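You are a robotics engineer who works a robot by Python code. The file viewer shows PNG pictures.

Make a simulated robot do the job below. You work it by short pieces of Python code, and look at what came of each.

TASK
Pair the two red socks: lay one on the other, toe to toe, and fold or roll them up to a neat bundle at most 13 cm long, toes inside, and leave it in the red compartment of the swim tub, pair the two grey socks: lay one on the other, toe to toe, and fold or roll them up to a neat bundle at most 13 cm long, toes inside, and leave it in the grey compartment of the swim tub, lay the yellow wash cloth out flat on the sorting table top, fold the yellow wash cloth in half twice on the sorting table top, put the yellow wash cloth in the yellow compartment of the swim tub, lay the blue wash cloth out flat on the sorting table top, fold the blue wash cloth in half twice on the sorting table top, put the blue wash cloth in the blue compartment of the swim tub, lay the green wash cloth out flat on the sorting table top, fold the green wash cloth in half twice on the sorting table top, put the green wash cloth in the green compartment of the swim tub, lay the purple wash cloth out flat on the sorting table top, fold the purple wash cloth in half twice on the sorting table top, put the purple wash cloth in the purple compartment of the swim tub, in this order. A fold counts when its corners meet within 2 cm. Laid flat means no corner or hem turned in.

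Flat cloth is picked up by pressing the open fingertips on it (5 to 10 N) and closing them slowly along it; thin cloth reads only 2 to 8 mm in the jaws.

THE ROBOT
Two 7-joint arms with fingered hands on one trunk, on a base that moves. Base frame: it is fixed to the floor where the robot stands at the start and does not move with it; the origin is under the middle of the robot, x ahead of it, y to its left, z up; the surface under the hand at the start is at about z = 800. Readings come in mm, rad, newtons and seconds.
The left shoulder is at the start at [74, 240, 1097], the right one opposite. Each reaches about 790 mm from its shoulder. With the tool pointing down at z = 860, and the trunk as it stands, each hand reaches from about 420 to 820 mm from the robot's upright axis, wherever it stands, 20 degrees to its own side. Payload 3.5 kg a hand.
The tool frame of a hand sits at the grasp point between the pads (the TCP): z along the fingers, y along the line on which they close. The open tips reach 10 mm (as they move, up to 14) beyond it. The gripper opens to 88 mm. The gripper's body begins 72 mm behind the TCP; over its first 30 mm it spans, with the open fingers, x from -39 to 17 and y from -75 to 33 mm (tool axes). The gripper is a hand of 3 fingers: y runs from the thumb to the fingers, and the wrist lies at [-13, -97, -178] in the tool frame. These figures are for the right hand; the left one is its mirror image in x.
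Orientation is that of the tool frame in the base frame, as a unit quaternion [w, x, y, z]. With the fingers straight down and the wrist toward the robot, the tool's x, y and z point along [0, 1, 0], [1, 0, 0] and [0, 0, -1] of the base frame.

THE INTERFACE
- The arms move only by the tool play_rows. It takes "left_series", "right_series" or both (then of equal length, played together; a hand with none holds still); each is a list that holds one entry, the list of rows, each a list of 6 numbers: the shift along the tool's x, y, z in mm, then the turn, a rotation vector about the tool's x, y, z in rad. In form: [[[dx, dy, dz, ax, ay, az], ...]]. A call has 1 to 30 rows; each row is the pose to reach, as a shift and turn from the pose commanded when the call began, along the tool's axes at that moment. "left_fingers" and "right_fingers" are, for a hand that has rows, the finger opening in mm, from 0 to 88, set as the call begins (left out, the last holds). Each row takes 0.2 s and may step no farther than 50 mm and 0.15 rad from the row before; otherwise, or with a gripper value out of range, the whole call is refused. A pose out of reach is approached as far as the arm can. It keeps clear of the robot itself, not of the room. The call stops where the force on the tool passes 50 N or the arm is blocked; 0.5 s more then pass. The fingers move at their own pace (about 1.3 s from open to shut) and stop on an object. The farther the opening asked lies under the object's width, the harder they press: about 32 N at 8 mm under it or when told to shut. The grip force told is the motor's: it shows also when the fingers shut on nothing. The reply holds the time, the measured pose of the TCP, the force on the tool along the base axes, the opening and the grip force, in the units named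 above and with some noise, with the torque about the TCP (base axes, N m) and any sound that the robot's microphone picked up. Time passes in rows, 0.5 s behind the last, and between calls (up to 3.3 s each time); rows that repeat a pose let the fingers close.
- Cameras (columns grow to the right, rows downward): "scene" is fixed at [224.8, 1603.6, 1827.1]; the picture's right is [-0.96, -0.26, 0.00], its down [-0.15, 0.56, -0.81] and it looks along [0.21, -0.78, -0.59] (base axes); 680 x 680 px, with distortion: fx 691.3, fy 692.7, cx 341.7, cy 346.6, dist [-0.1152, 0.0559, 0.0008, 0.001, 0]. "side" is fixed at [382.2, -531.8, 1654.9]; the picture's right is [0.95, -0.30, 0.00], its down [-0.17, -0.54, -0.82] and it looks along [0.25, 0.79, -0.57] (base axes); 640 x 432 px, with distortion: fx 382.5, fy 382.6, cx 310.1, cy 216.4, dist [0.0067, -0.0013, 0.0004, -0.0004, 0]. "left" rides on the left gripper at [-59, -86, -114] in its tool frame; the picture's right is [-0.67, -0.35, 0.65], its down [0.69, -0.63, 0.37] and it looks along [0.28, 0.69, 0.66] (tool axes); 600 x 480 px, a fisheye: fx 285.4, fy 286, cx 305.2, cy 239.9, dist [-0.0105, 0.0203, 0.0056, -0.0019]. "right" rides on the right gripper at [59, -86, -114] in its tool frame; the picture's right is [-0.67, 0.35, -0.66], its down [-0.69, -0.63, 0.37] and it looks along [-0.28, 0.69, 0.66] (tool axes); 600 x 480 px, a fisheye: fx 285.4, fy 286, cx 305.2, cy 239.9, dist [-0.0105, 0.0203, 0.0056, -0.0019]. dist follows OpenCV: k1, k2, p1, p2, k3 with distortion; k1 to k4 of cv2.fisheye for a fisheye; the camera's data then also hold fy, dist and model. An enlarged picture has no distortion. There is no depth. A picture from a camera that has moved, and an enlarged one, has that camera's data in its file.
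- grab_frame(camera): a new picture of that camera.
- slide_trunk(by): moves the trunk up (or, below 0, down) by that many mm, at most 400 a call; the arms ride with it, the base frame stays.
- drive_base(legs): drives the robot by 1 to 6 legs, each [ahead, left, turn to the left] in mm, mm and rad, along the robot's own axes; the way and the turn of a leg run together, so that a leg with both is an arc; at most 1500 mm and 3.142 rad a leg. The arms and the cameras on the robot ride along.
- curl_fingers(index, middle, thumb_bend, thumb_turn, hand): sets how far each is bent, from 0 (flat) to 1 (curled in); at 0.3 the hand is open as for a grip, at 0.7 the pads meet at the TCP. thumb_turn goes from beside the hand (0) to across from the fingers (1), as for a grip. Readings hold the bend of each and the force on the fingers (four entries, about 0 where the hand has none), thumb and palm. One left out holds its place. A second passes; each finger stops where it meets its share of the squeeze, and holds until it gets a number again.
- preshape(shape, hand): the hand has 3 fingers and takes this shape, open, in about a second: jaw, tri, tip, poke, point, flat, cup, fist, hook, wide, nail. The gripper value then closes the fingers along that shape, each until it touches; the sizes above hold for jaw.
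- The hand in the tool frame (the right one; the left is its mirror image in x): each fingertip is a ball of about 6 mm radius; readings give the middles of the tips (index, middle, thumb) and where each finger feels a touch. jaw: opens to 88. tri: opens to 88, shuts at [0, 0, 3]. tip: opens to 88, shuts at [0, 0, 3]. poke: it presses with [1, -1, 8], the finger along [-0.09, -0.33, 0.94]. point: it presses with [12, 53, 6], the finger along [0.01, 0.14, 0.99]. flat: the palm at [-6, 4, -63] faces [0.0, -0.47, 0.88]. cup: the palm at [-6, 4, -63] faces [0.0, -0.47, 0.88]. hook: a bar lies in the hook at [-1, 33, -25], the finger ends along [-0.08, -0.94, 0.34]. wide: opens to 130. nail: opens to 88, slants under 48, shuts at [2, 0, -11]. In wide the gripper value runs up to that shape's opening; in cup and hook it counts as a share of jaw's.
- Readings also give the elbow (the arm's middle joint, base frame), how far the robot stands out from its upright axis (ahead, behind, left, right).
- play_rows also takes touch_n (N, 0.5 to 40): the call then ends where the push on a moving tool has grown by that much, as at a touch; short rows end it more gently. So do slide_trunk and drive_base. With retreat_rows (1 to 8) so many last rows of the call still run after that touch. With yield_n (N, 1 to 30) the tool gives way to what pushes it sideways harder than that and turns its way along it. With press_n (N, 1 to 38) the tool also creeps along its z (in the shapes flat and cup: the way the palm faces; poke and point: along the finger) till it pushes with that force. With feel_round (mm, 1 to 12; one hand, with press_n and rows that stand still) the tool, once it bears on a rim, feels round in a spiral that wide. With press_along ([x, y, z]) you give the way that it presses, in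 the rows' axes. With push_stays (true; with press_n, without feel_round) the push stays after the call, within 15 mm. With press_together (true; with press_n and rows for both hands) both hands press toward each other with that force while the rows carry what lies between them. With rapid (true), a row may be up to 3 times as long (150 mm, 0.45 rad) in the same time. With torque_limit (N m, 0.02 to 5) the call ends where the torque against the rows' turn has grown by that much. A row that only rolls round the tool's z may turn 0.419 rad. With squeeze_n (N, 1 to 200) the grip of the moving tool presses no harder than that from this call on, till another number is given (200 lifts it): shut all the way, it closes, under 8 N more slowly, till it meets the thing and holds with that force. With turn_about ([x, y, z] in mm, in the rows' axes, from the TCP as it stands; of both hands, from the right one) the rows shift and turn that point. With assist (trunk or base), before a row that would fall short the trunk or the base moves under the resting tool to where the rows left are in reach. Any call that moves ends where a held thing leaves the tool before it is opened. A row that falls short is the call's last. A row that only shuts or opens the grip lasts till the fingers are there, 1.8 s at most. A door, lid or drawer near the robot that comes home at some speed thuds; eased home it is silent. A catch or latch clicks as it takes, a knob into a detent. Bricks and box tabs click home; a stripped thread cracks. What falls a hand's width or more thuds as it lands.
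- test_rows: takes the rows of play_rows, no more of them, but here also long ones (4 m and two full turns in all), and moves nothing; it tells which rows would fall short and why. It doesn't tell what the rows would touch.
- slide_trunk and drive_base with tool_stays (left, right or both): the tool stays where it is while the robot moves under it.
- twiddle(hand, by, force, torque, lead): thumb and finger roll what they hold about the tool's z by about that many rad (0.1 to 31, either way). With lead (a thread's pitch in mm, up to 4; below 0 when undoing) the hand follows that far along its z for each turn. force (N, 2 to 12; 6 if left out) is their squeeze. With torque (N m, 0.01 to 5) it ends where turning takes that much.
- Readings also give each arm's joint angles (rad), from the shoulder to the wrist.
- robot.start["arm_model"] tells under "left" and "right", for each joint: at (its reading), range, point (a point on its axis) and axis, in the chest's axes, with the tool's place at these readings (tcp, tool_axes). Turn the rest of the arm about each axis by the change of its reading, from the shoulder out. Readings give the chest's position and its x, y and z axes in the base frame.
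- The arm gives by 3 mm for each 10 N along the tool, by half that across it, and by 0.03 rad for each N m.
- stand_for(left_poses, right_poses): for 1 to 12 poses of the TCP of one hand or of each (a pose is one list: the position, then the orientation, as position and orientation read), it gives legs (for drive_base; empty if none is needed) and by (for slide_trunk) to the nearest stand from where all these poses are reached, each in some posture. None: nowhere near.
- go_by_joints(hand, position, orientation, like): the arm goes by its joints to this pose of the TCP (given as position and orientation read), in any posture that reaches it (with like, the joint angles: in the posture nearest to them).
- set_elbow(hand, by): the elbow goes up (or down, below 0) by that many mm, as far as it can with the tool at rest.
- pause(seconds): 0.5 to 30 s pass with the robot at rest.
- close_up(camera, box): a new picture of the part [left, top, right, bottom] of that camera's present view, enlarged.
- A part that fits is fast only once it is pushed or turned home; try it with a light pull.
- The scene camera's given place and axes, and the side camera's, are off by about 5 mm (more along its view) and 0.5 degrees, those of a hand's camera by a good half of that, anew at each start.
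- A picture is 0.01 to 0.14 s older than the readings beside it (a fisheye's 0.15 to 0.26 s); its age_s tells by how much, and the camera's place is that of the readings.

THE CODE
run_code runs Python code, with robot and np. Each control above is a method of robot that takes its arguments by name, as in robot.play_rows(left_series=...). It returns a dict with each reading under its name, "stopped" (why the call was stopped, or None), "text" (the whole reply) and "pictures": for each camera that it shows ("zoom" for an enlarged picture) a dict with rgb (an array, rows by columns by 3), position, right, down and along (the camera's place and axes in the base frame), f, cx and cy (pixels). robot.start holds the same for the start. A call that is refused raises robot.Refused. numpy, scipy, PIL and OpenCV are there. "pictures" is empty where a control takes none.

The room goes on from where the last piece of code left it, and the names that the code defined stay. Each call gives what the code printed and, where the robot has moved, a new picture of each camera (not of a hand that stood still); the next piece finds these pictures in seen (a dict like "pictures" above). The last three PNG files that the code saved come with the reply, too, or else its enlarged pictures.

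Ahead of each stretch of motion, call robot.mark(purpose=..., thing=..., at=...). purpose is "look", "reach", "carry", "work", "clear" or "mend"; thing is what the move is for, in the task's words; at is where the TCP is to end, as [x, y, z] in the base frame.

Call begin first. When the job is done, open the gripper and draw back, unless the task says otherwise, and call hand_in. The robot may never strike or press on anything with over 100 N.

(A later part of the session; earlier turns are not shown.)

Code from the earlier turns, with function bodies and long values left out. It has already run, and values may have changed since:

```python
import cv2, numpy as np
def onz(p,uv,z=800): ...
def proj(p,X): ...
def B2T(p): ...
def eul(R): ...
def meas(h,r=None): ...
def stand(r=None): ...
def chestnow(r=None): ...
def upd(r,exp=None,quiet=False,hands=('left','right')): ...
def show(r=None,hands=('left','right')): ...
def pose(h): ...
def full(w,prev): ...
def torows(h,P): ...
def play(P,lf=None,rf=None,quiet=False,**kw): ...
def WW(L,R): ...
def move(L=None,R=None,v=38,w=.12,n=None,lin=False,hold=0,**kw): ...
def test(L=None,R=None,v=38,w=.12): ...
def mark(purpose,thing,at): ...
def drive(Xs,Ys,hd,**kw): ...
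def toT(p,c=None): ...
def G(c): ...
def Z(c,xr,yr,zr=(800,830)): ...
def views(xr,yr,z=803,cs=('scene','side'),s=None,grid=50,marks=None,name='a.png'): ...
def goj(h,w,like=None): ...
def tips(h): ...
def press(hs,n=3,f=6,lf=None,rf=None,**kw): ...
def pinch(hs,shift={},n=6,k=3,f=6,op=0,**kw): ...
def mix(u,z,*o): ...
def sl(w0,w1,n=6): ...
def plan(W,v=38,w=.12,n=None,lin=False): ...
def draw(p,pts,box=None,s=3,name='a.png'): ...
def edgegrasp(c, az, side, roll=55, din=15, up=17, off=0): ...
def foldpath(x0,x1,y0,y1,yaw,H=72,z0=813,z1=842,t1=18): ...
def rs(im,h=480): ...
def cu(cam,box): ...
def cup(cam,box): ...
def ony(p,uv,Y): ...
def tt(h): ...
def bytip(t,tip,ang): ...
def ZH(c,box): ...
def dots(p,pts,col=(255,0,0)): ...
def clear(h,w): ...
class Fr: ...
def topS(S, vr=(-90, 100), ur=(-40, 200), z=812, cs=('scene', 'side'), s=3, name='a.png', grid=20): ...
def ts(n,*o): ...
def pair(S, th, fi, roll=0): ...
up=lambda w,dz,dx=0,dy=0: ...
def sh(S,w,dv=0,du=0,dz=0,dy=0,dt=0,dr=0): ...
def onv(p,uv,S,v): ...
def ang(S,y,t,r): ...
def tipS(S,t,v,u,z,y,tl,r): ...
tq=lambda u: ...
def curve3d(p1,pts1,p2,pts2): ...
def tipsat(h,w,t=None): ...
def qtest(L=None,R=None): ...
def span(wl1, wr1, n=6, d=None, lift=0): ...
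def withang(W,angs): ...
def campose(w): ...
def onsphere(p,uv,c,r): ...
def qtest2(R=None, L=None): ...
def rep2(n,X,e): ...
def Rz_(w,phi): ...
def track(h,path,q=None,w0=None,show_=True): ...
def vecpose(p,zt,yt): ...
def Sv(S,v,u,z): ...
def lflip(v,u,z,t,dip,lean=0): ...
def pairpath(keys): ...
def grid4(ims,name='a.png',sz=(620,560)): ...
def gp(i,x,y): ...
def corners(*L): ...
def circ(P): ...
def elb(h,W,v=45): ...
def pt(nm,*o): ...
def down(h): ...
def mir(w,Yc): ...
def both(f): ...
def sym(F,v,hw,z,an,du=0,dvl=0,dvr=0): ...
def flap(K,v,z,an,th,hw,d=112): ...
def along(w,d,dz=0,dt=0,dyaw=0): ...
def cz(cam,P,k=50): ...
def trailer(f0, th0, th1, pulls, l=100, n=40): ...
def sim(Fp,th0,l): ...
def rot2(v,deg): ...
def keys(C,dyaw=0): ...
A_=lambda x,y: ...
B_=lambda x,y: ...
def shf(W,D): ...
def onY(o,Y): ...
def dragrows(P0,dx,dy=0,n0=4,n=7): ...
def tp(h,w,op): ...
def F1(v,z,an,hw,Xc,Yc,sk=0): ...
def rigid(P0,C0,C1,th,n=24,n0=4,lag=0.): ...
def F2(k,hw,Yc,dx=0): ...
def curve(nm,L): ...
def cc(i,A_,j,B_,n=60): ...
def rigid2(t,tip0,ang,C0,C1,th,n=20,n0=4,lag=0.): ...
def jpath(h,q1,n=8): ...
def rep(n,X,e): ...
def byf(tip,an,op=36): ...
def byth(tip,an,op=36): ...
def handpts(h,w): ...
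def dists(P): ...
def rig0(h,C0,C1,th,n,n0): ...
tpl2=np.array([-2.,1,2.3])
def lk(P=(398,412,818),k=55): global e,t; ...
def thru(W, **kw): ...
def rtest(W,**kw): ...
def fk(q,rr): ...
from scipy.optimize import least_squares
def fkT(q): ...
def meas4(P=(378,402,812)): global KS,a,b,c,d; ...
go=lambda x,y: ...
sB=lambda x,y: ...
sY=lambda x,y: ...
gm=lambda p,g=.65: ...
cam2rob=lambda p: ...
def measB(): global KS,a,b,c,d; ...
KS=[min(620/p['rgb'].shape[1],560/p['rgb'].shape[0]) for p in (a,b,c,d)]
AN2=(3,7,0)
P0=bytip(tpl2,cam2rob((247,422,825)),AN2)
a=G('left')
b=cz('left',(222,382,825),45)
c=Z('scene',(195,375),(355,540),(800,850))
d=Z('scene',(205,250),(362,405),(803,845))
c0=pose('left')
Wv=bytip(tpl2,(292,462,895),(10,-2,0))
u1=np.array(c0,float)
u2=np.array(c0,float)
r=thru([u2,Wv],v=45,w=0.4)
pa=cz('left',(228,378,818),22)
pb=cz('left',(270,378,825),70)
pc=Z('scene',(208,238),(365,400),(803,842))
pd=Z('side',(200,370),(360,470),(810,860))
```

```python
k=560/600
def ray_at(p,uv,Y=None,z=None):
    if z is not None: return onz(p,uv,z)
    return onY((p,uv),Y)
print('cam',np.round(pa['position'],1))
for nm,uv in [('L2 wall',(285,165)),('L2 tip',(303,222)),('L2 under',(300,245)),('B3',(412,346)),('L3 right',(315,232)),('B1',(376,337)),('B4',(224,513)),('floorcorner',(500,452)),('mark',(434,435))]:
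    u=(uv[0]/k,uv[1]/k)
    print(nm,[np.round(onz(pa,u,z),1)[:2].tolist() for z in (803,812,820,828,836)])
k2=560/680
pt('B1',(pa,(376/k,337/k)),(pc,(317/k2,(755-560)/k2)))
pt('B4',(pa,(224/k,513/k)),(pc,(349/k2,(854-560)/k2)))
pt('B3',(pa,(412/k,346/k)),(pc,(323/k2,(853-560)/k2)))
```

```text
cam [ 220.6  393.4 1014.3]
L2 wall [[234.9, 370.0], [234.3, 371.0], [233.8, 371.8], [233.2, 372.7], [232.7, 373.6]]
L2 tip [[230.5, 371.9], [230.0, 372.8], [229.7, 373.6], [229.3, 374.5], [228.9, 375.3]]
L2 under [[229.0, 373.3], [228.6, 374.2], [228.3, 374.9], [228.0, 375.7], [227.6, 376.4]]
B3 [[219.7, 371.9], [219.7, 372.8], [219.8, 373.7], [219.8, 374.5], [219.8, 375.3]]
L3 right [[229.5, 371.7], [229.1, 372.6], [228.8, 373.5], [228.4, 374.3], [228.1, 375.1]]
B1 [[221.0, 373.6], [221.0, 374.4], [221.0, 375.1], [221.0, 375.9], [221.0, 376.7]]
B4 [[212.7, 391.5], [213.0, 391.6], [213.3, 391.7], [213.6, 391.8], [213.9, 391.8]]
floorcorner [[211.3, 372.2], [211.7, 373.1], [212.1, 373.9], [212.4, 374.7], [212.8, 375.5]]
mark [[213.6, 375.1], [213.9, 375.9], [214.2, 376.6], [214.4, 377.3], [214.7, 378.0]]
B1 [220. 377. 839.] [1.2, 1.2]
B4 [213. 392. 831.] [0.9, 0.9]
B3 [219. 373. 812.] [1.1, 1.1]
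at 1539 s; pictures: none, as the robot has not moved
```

```python
pa=cz('left',(225,470,822),50); pb=cz('left',(275,480,825),75); pc=Z('scene',(205,300),(455,530),(803,842)); pd=Z('side',(200,290),(430,520),(805,845))
grid4([gm(pa,0.65),gm(pb,0.7),gm(pc,0.7),gm(pd,0.7)])
```

```text
k 0.933 (600, 600, 3)
k 0.933 (600, 600, 3)
k 0.824 (680, 680, 3)
k 0.969 (435, 640, 3)
at 1539 s; pictures: a.png
```

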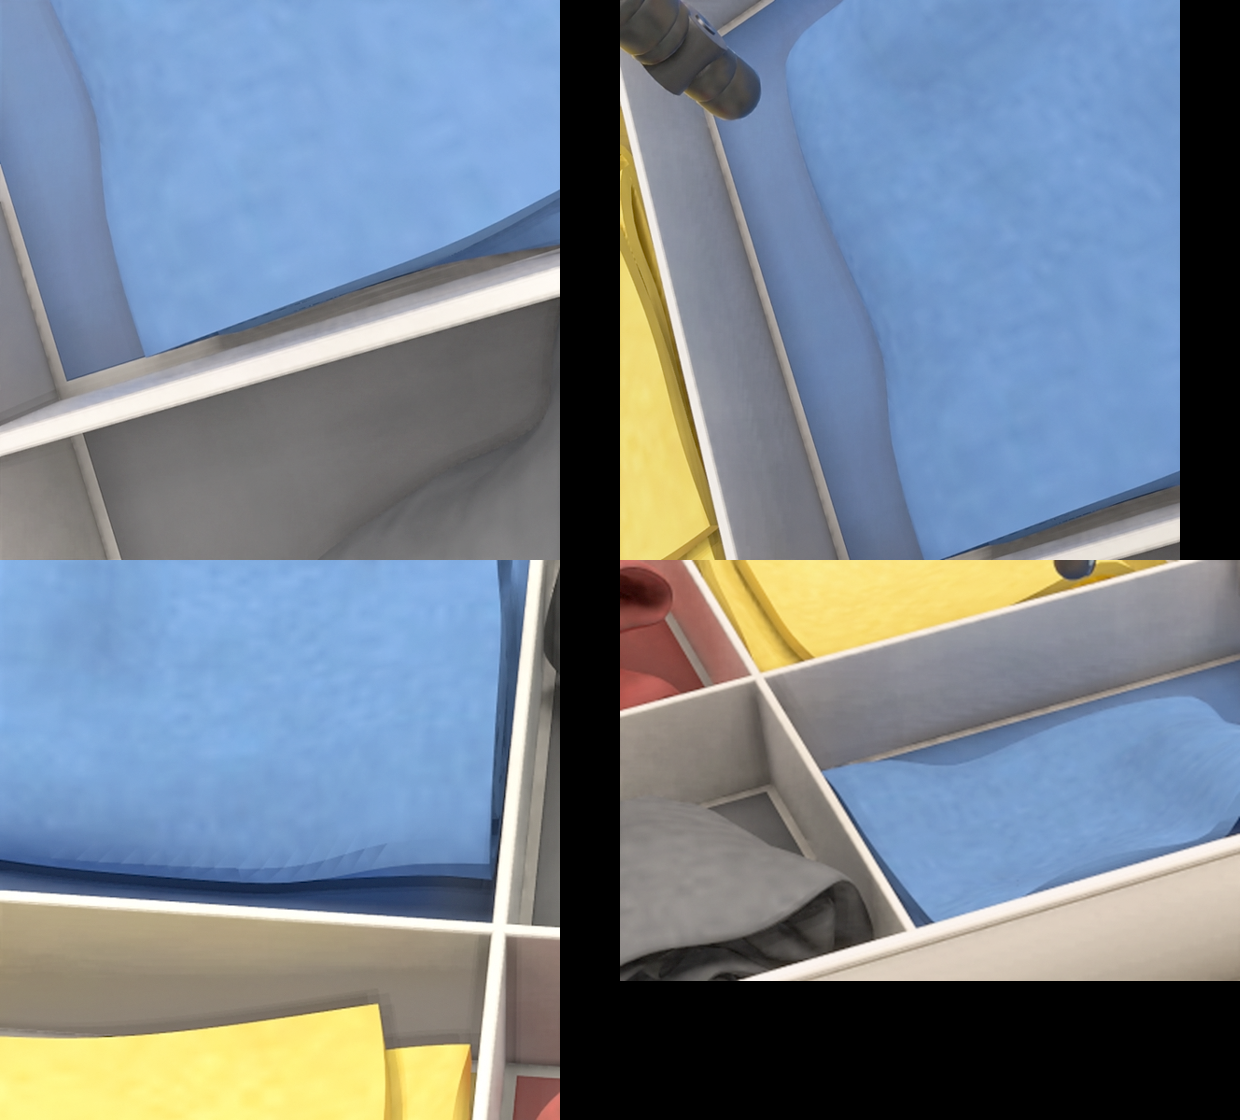

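```python
pa=cz('left',(318,388,840),40); pb=Z('side',(285,350),(365,410),(825,855)); pc=Z('scene',(285,350),(365,420),(820,855)); pd=cz('left',(215,410,825),40)
grid4([gm(pa,0.65),gm(pb,0.7),gm(pc,0.7),gm(pd,0.65)])
print(KS)
```

```text
k 0.933 (600, 600, 3)
k 0.969 (435, 640, 3)
k 0.824 (680, 680, 3)
k 0.933 (600, 600, 3)
[1.0333333333333334, 0.9333333333333333, 0.8235294117647058, 0.8235294117647058]
at 1539 s; pictures: a.png
```

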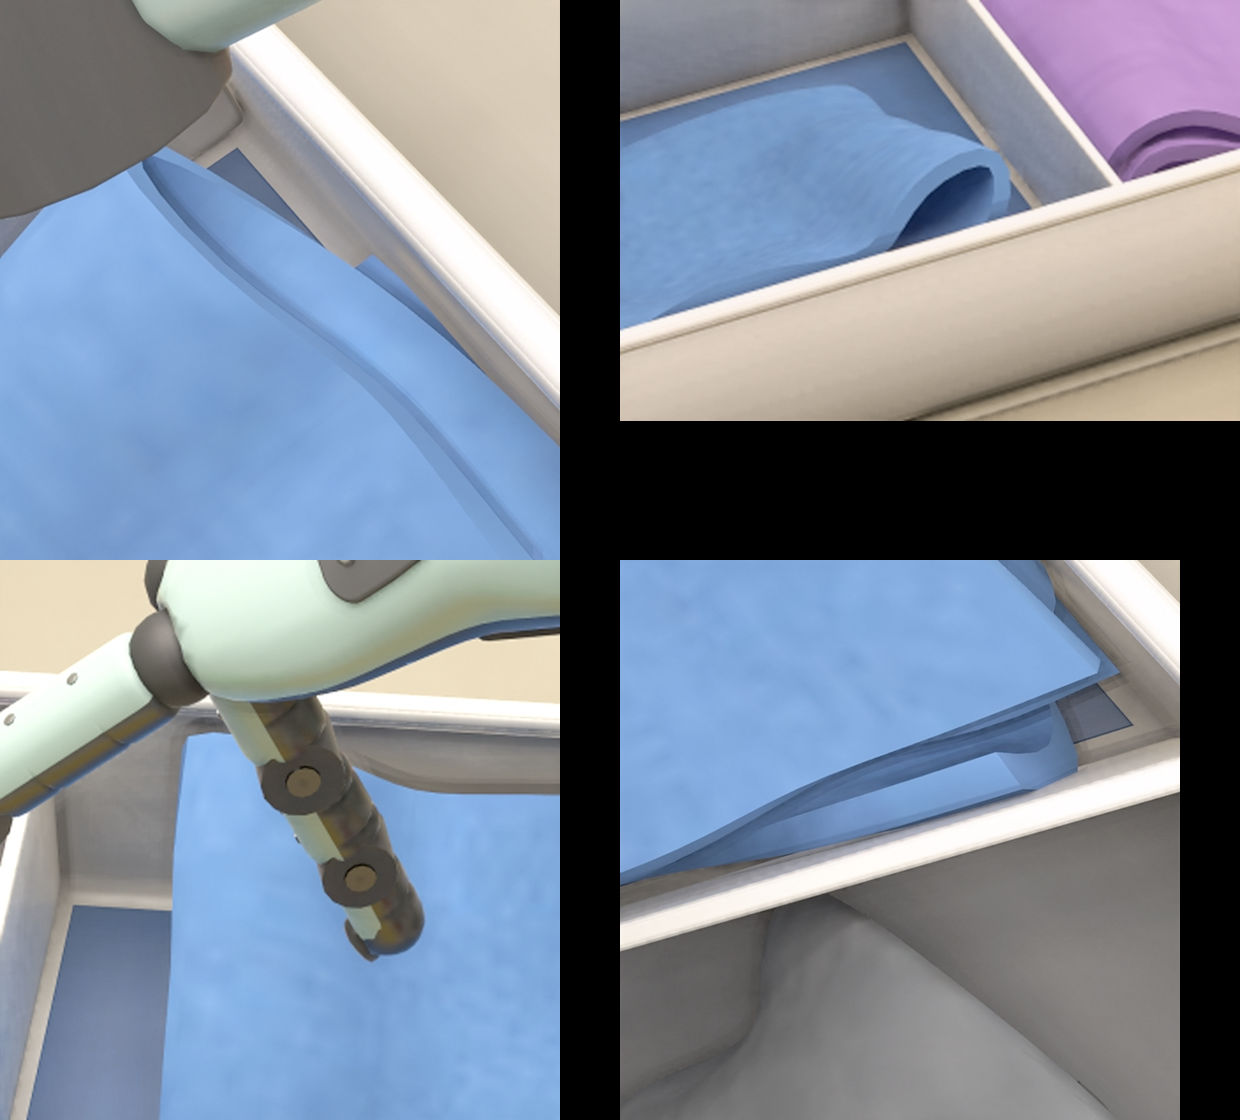

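```python
ka,kb,kc=560/600,620/640,560/680
pt('loop top',(pb,((975-620)/kb,146/kb)),(pc,(190/kc,(738-560)/kc)),(pa,(135/ka,170/ka)))
pt('loop top2',(pb,((975-620)/kb,146/kb)),(pa,(135/ka,170/ka)))
pt('L1 edge',(pb,((912-620)/kb,190/kb)),(pa,(235/ka,290/ka)))
pt('L1 edge low',(pb,((880-620)/kb,238/kb)),(pa,(335/ka,360/ka)))
print('base far right',onz(pa,(368/ka,258/ka),812), 'floor corner', onz(pa,(243/ka,122/ka),803))
for ro in (-6,0,6):
    P=bytip(tpl2,(217,387,827),(0,4,ro)); print(ro,np.round(P,1))
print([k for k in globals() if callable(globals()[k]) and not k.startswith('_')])
```

```text
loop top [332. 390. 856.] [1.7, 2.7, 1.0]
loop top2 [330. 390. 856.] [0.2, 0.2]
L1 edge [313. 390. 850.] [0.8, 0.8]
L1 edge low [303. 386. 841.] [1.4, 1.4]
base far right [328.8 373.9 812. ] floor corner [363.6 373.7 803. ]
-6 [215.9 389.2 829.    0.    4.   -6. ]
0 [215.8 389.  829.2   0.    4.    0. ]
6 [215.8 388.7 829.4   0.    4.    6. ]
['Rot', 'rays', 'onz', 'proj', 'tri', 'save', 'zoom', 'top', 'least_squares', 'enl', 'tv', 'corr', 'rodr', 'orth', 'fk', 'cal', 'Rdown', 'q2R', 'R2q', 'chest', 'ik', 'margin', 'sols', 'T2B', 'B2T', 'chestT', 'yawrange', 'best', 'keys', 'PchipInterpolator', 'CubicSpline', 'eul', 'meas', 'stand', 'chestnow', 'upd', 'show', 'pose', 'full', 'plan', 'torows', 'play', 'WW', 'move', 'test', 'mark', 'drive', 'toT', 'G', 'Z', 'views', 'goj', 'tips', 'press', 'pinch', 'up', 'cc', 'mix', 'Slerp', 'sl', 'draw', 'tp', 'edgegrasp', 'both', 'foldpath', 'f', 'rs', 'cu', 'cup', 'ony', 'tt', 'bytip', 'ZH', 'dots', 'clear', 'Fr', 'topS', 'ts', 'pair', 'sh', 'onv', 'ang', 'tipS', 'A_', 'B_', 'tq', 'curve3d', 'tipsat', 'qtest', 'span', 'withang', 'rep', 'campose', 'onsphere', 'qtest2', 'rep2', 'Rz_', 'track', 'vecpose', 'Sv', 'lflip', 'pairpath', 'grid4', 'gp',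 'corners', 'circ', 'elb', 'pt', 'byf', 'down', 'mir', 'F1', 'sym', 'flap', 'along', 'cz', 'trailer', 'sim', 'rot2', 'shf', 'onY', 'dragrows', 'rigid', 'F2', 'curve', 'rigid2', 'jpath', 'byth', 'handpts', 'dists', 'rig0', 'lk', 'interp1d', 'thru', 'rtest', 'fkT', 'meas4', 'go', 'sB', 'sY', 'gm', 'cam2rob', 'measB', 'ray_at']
at 1539 s; pictures: none, as the robot has not moved
```

```python
pa=cz('left',(260,490,822),60); pb=Z('side',(205,330),(460,520),(805,840)); pc=Z('scene',(205,335),(470,520),(803,835))
import cv2
def ann(p,zs,col=(255,0,0)):
    q=dict(p); im=p['rgb'].copy()
    for X in (230,250,270,290,310):
        for Y in (480,490,500):
            u=proj(p,(X,Y,zs)); cv2.circle(im,(int(u[0]),int(u[1])),2,col if Y!=490 else (255,255,0),-1)
    q['rgb']=im; return q
grid4([ann(gm(pa,0.7),822),ann(gm(pb,0.7),826),ann(gm(pc,0.7),808),gm(pa,0.7)])
```

```text
Traceback (most recent call last):
  File "code729", line 9, in <module>
    grid4([ann(gm(pa,0.7),822),ann(gm(pb,0.7),826),ann(gm(pc,0.7),808),gm(pa,0.7)])
           ~~~^^^^^^^^^^^^^^^^
  File "code729", line 4, in ann
    q=dict(p); im=p['rgb'].copy()
ValueError: dictionary update sequence element #0 has length 600; 2 is required
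at 1539 s; pictures: 3556_zoom.png, 3557_zoom.png, 3558_zoom.png
```

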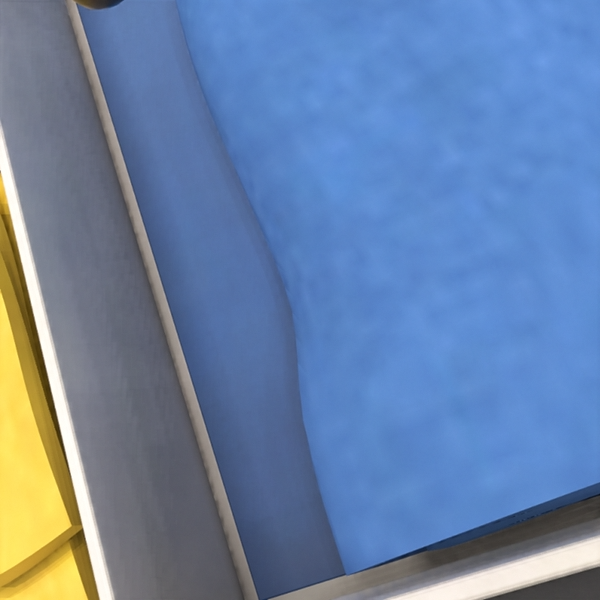

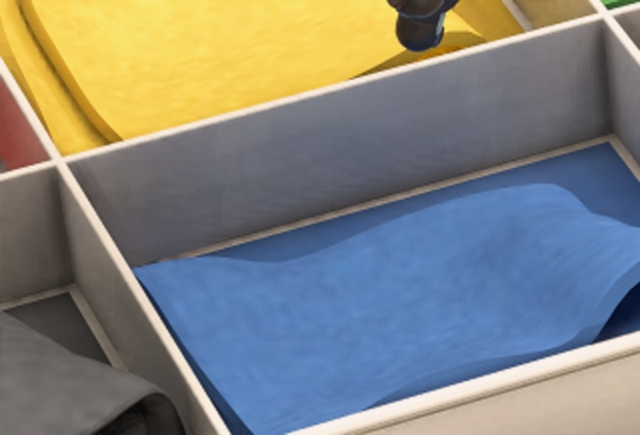

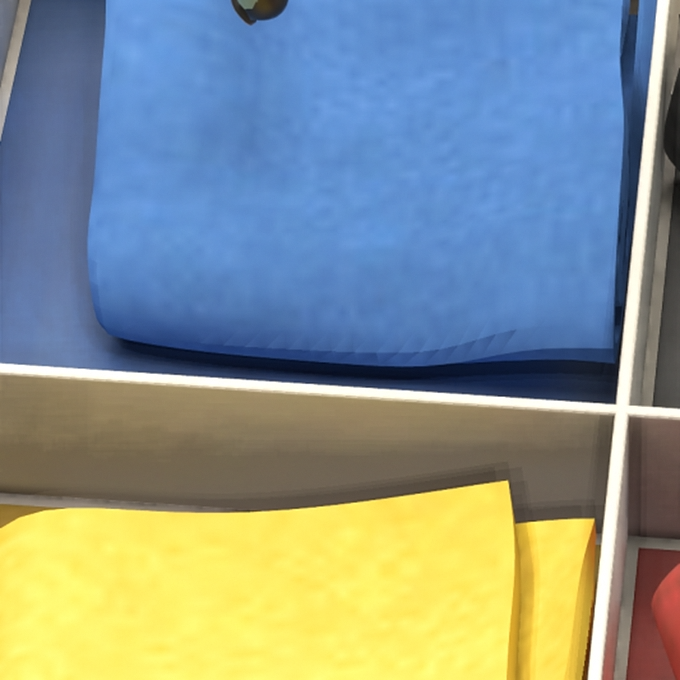

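```python
SL=[(178,0),(195,70),(220,145),(250,210),(275,265),(293,320),(298,370),(303,430),(318,490),(346,573)]
SS=[(136,267),(170,259),(210,257),(250,262),(290,262),(320,251),(360,230),(420,206),(480,192),(540,183)]
SC=[(612,362),(560,360),(500,361),(450,364),(400,366),(340,364),(260,358),(180,348),(120,338)]
def tang(p,S,X):
    # tangent line in the Y-z plane at given X: returns (Y at z=812, Y at z=828)
    out=[]
    for z in (812,828):
        P=np.array([onz(p,u,z) for u in S]); o=np.argsort(P[:,0]); out.append(np.interp(X,P[o,0],P[o,1]))
    return out
for X in (218,230,245,260,280,300):
    Ls=[tang(pa,SL,X),tang(pb,SS,X),tang(pc,SC,X)]
    def res(v):
        r=[]
        for (y0,y1) in Ls:
            d=np.array([y1-y0,16.]); d/=np.linalg.norm(d); n=np.array([d[1],-d[0]])
            r.append((np.array([y0,812])-v[:2])@n-v[2])
        return r
    s=least_squares(res,[485,815,12]).x
    print(X,np.round(Ls,1).tolist(),'centre',np.round(s,1),'top',round(s[1]+s[2],1),'edge',round(s[0]+s[2],1))
```

```text
218 [[501.3, 492.8], [509.5, 485.8], [489.3, 503.8]] centre [496.4 820.4   0.3] top 820.8 edge 496.8
230 [[500.6, 492.0], [508.3, 482.7], [490.3, 504.9]] centre [496.6 819.2   0.1] top 819.3 edge 496.8
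245 [[496.2, 487.5], [499.3, 472.3], [492.5, 507.2]] centre [494.6 814.6   0.2] top 814.7 edge 494.8
260 [[494.0, 486.3], [492.7, 470.5], [494.7, 509.2]] centre [495.7 811.3  -1.2] top 810.1 edge 494.5
280 [[495.9, 488.3], [498.2, 476.1], [495.3, 509.7]] centre [492.8 812.9   2.4] top 815.3 edge 495.3
300 [[496.1, 487.3], [500.9, 477.2], [494.6, 508.8]] centre [489.5 813.7   5. ] top 818.7 edge 494.4
at 1539 s; pictures: none, as the robot has not moved
```

```python
AN=(6,8,0)
Wa=[bytip(tpl2,cam2rob(p),AN) for p in [(312,410,876),(320,402,863)]]
Wd=[bytip(tpl2,cam2rob(p),AN) for p in [(325,399,852),(329,396,842)]]
AL=(0,4,0)
Wl=[bytip(tpl2,cam2rob((327,399,866)),AN),bytip(tpl2,cam2rob((250,403,868)),AL),bytip(tpl2,cam2rob((214,402,850)),AL)]
print(rtest(Wa+Wd+Wl))
mark('mend','blue wash cloth',Wd[-1][:3])
r=thru(Wa,v=45,w=0.4)
r=thru(Wd,v=10,w=0.3)
print(tips('left')[0], B2T(r['left_elbow']))
a=G('left'); b=Z('side',(260,370),(360,470),(810,860)); c=Z('scene',(195,375),(355,540),(800,850)); d=ZH('left',[260,250,470,460])
grid4([a,gm(b,0.8),gm(c,0.8),gm(d,0.7)])
```

```text
every row is in reach
t 1540.4 stopped: None
  L [318.7 403.1 867.8] [ 6.2  7.8 -0.2] F [ 0.1  0.5 -0.9] open 101.5 grip 0.1 q [ 0.5  1.1 -0.2  1.7  1.1 -1.2  0.9]
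  > left joints allow a turn about the tool's z of: [1.92, -2.443]
t 1541.4 stopped: None
  L [328.5 395.5 845.7] [ 6.2  7.8 -0.2] F [-0.1  0.1 -0.1] open 101.5 grip 0.0 q [ 0.6  1.  -0.3  1.6  1.1 -1.2  0.8]
  > left joints allow a turn about the tool's z of: [1.745, -2.269]
[328.  393.6 844.8] [-73.8 458.  983.4]
k 1.033 (480, 600, 3)
k 0.969 (435, 640, 3)
k 0.824 (680, 680, 3)
k 0.933 (600, 600, 3)
at 1541 s; pictures: scene, left, side, a.png
```

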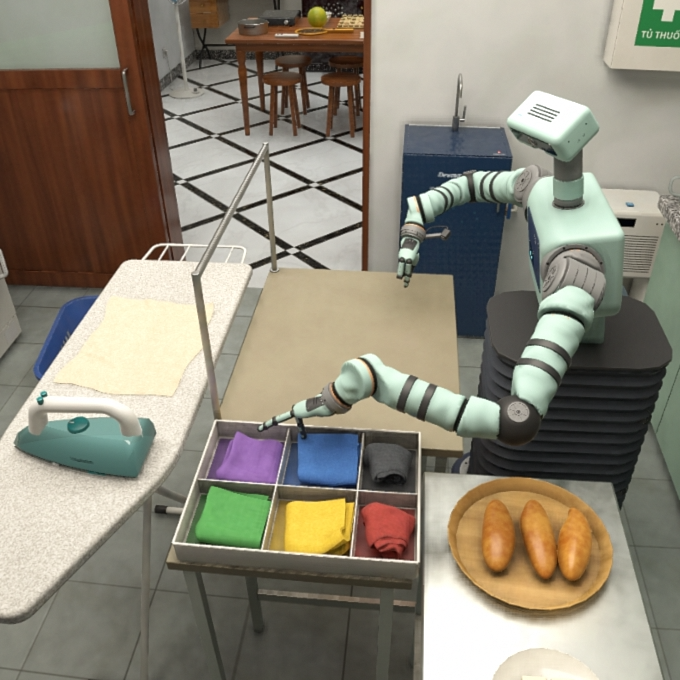

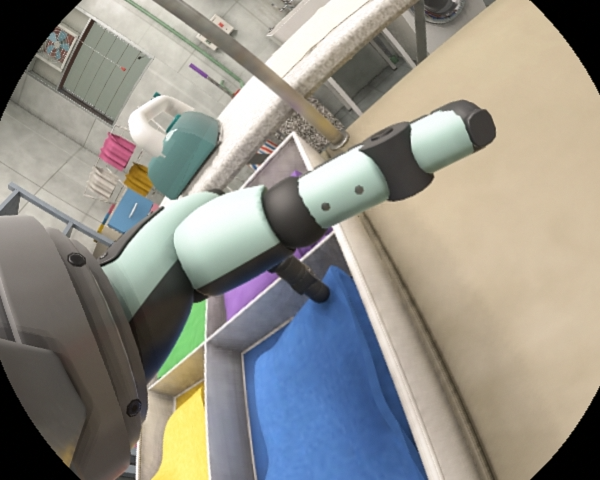

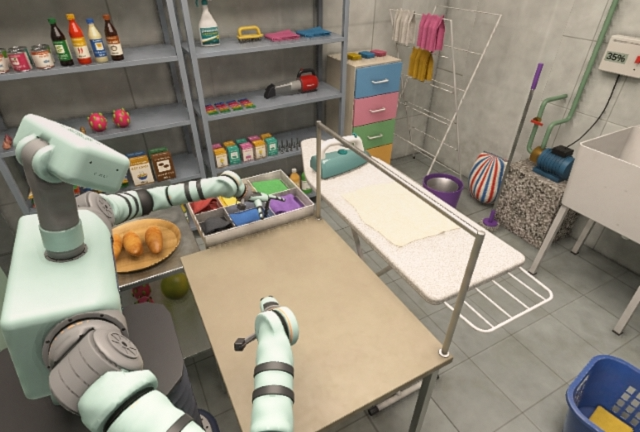

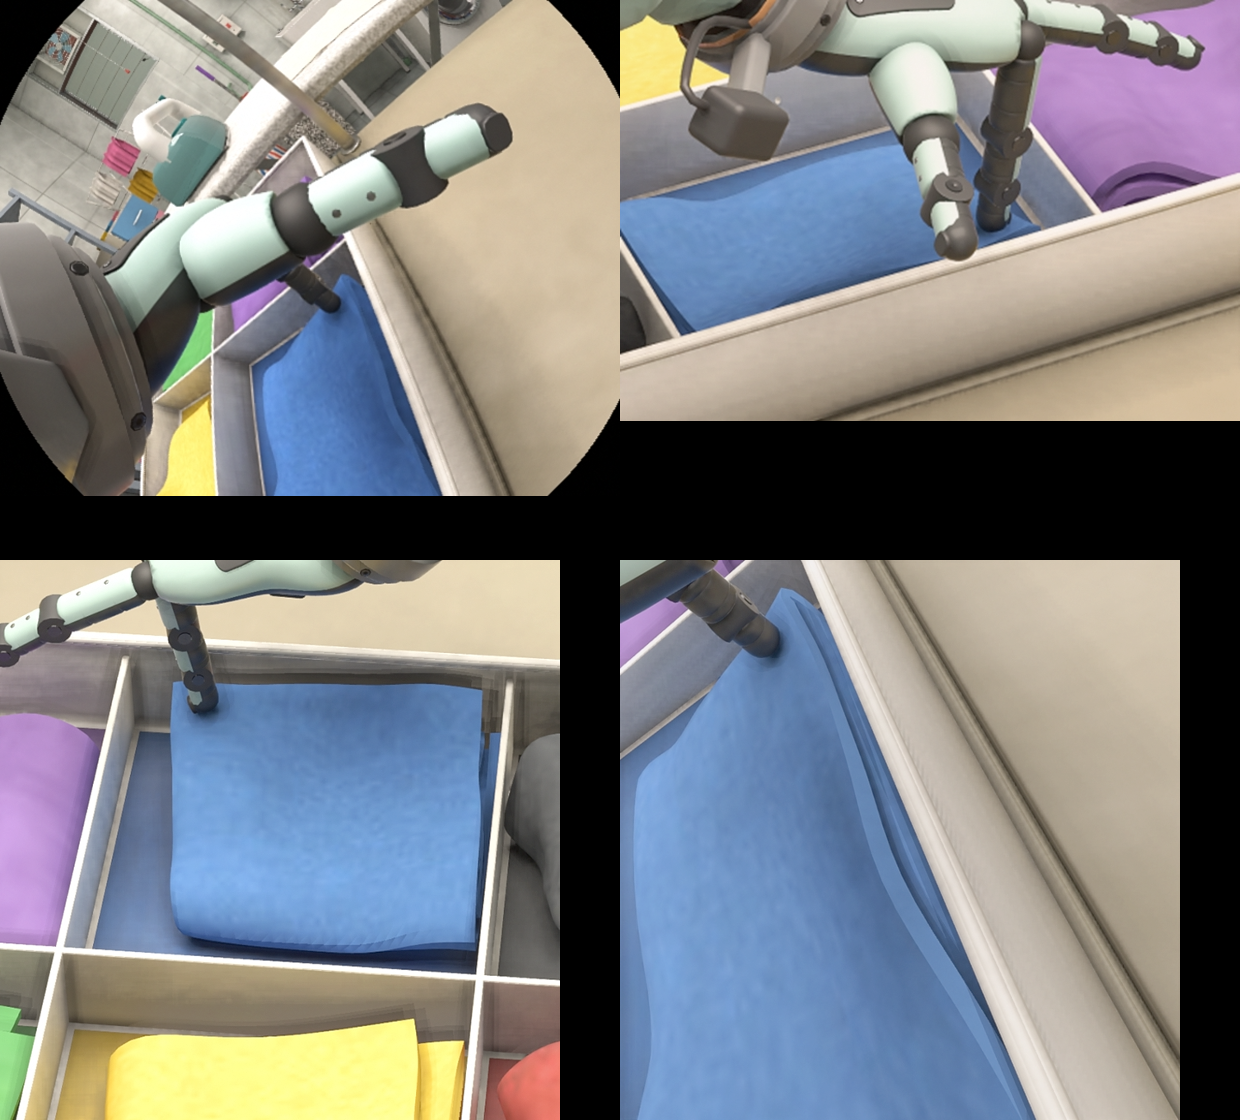

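```python
mark('mend','blue wash cloth',Wl[-1][:3])
r=thru(Wl,v=40,w=0.4)
print(pose('left'),tips('left')[0], B2T(r['left_elbow']))
a=G('left'); b=Z('side',(195,260),(365,440),(815,860)); c=Z('scene',(195,375),(355,540),(800,850)); d=Z('scene',(200,240),(368,415),(810,855))
grid4([a,gm(b,0.8),gm(c,0.8),gm(d,0.7)])
```

```text
t 1542.4 stopped: stopped in row 3 (left hand): the held thing left the tool; the commanded pose is now the measured one
  L [322.9 399.8 866.5] [ 6.1  7.9 -0.2] F [ 0.9  0.4 -0.8] open 101.5 grip 0.0 q [ 0.5  1.1 -0.2  1.7  1.1 -1.2  0.9]
  > left joints allow a turn about the tool's z of: [1.92, -2.269] | stopped in row 3 (left hand): the held thing left the tool; the commanded pose is now the measured one
t 1543.9 stopped: None
  L [213.1 402.6 853.7] [-0.   4.1 -0. ] F [-0.7 -0.3 -0.5] open 101.5 grip 0.0 q [ 0.1  1.3 -0.   2.   1.2 -1.1  0.8]
  > left joints allow a turn about the tool's z of: [4.712, -1.396]
[213.  403.1 854.4   0.    4.    0. ] [212.2 400.7 851.3] [-168.3  509.6 1031.4]
k 1.033 (480, 600, 3)
k 0.969 (435, 640, 3)
k 0.824 (680, 680, 3)
k 0.824 (680, 680, 3)
at 1544 s; pictures: scene, left, side, a.png
```

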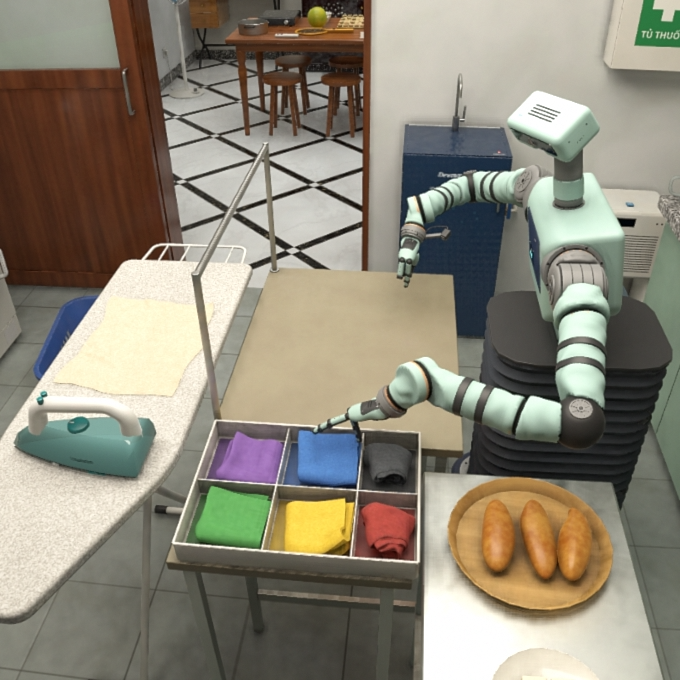

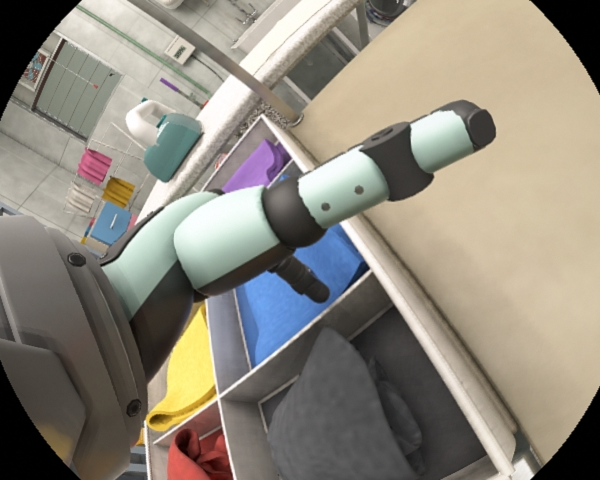

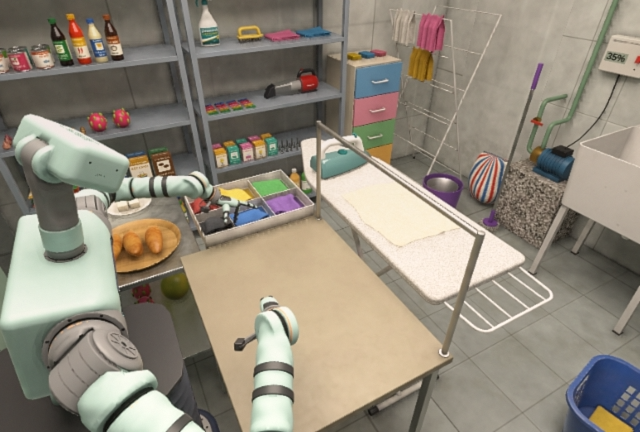

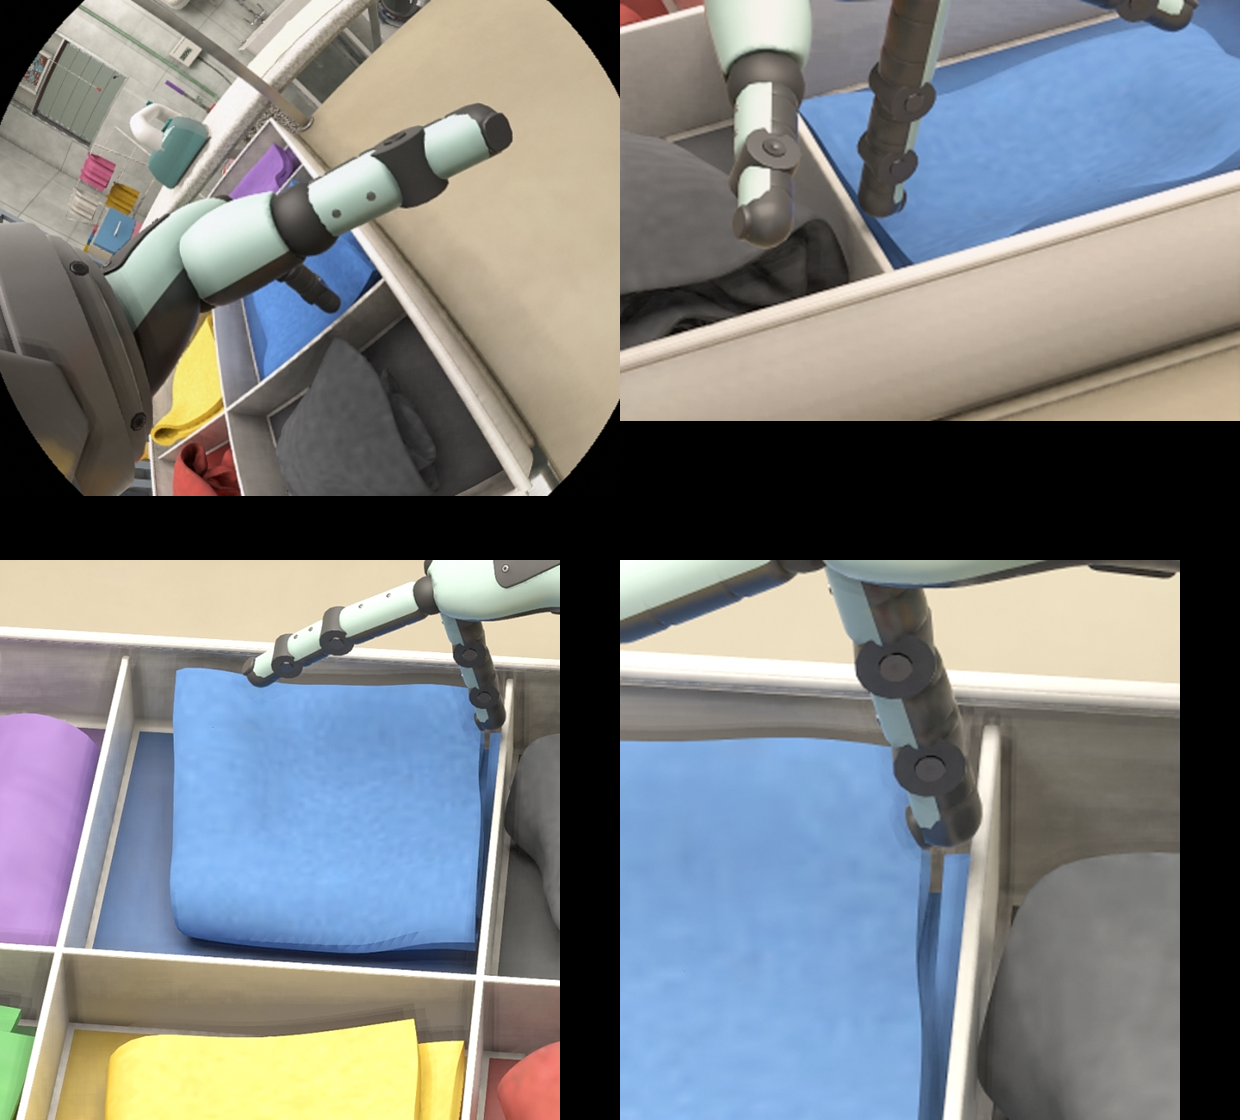

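```python
Ws=[bytip(tpl2,cam2rob(p),AL) for p in [(217.3,401,838),(217.7,397.5,831.5),(217.5,389,826),(217.5,382.5,823.5)]]
mark('mend','blue wash cloth',Ws[-1][:3])
r=thru(Ws,v=4.5,w=0.3)
print(pose('left'),tips('left')[0], B2T(r['left_elbow']))
a=G('left'); b=Z('side',(195,260),(365,440),(815,860)); c=Z('scene',(195,375),(355,540),(800,850)); d=Z('scene',(200,240),(368,415),(810,855))
grid4([a,gm(b,0.8),gm(c,0.8),gm(d,0.7)])
```

```text
t 1546.4 stopped: None
  L [214.5 385.2 828.9] [-0.   4.1 -0. ] F [ 0.1 -0.   2.2] open 101.5 grip 0.1 q [ 0.2  1.2 -0.1  2.   1.1 -1.1  0.9]
  > left joints allow a turn about the tool's z of: [4.712, -1.396]
[214.5 385.2 828.9   0.    4.    0. ] [214.1 384.4 826.7] [-164.7  500.8 1007.1]
k 1.033 (480, 600, 3)
k 0.969 (435, 640, 3)
k 0.824 (680, 680, 3)
k 0.824 (680, 680, 3)
at 1546 s; pictures: scene, left, side, a.png
```

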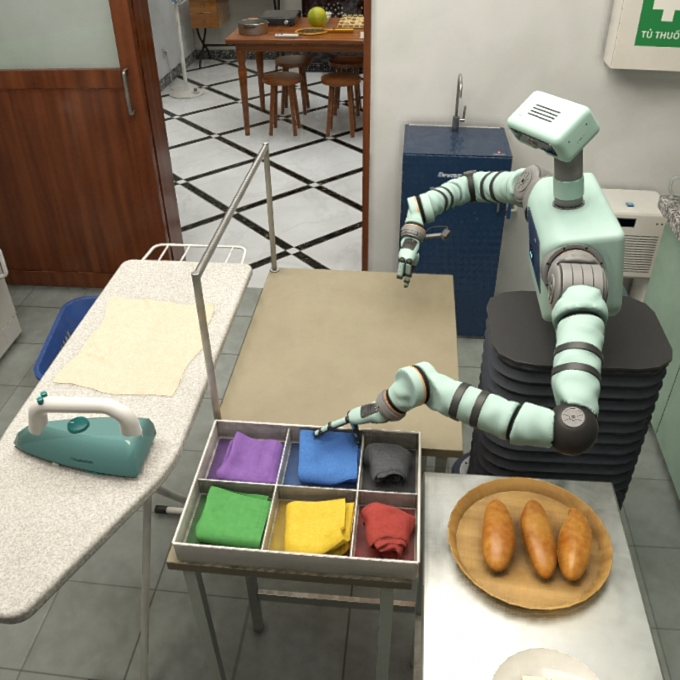

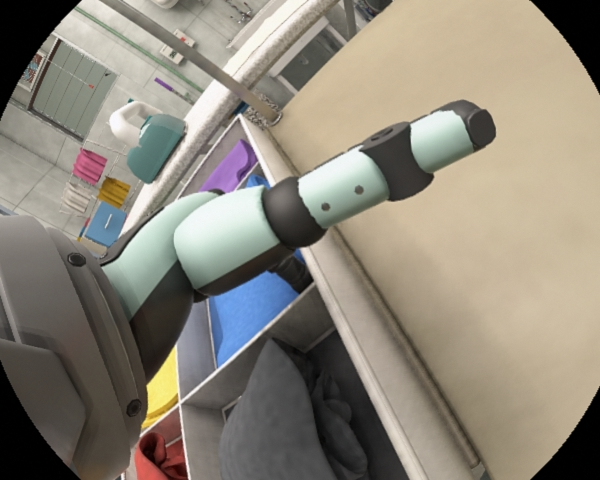

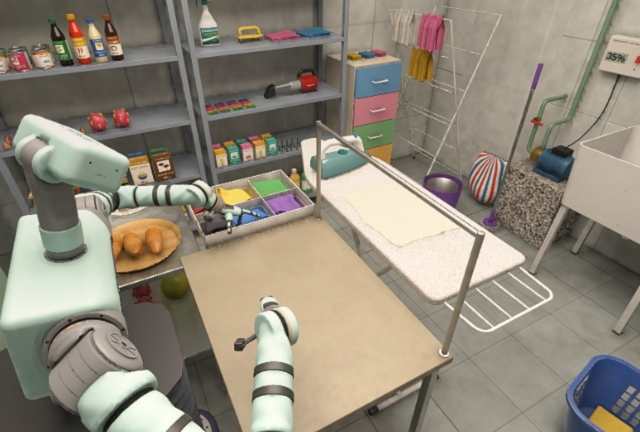

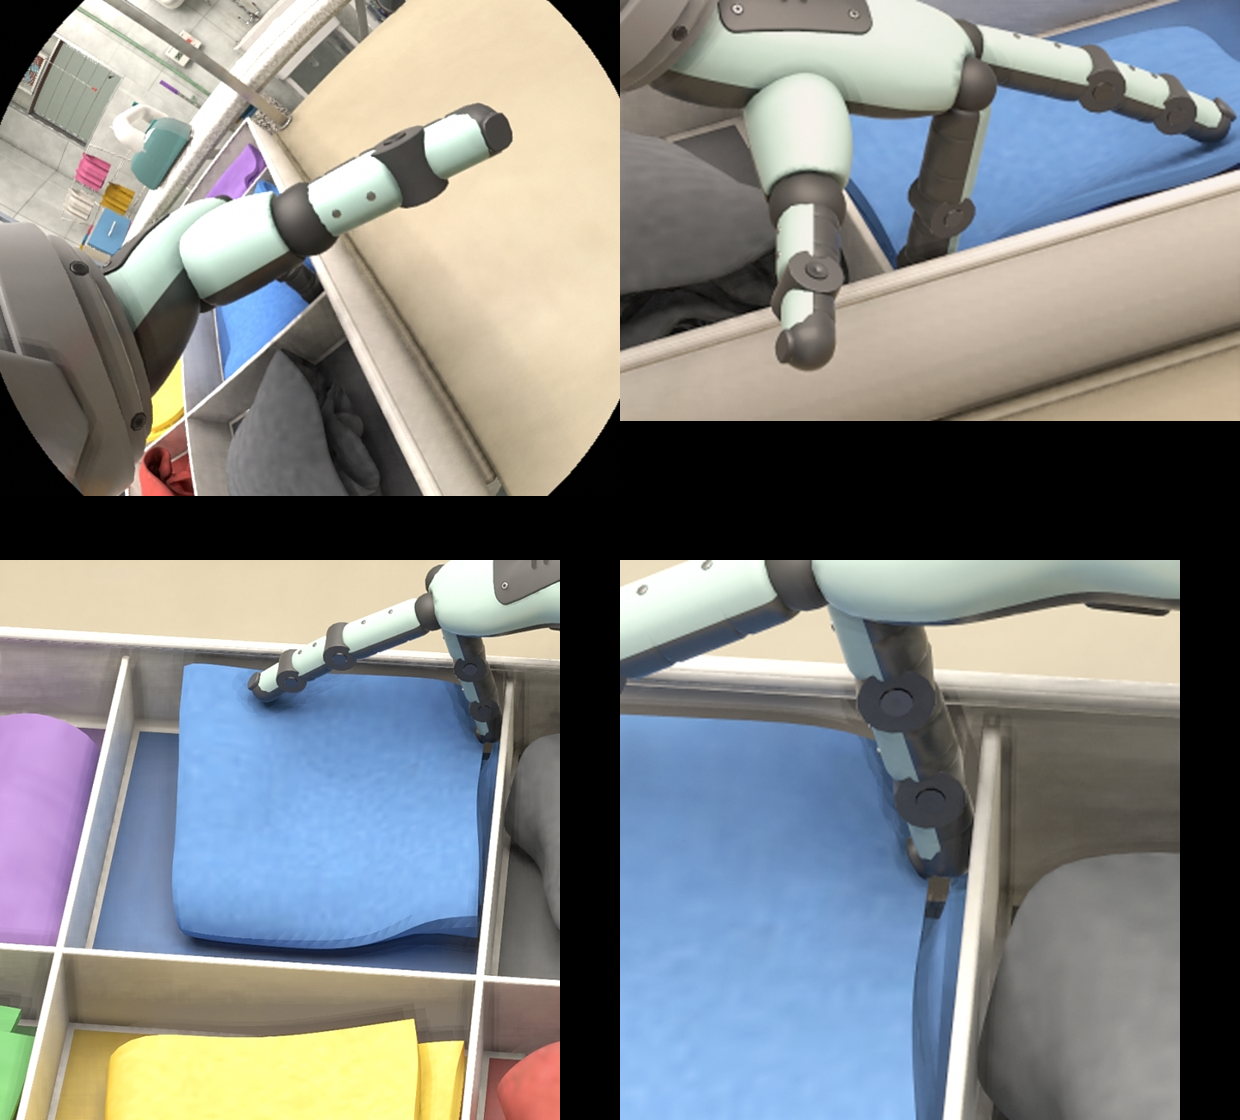

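```python
c0=np.array(pose('left'),float)
mark('clear','blue wash cloth',Wv[:3])
u1=c0.copy(); u1[2]+=12; u1[0]+=1.5
u2=c0.copy(); u2[2]+=38; u2[0]+=2; u2[1]+=2
r=thru([u1,u2],v=14,w=0.3)
r=thru([Wv],v=45,w=0.4)
print(pose('left'),tips('left')[0], B2T(r['left_elbow']))
pa=cz('left',(228,381,818),24); pb=cz('left',(270,420,825),110); pc=Z('scene',(208,238),(365,400),(803,842)); pd=Z('scene',(195,375),(355,540),(800,850))
grid4([gm(pa,0.65),gm(pb,0.7),gm(pc,0.7),gm(pd,0.8)])
```

```text
t 1547.8 stopped: stopped in row 5 (left hand): the held thing left the tool; the commanded pose is now the measured one
  L [217.8 385.7 855.4] [-0.   4.1 -0. ] F [-0.   0.5  1. ] open 101.5 grip 0.0 q [ 0.2  1.3 -0.1  2.   1.2 -1.2  0.9]
  > left joints allow a turn about the tool's z of: [4.712, -1.222] | stopped in row 5 (left hand): the held thing left the tool; the commanded pose is now the measured one
t 1548.6 stopped: None
  L [214.5 385.9 867. ] [-0.   4.1 -0. ] F [ 0.2 -0.6  0.5] open 101.5 grip 0.0 q [ 0.2  1.3 -0.1  2.   1.2 -1.2  0.9]
  > left joints allow a turn about the tool's z of: [4.712, -1.222]
t 1550.0 stopped: None
  L [293.6 464.2 895.9] [ 9.6 -2.1  0. ] F [-0.  -0.1  0.5] open 101.5 grip 0.0 q [ 0.6  1.3 -0.2  1.5  1.4 -1.4  0.8]
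  > left joints allow a turn about the tool's z of: [1.396, -1.571]
[293.6 464.2 895.9  10.   -2.    0. ] [292.7 462.  894. ] [ -83.8  489.9 1045.5]
k 0.933 (600, 600, 3)
k 0.933 (600, 600, 3)
k 0.824 (680, 680, 3)
k 0.824 (680, 680, 3)
at 1550 s; pictures: scene, left, side, a.png
```

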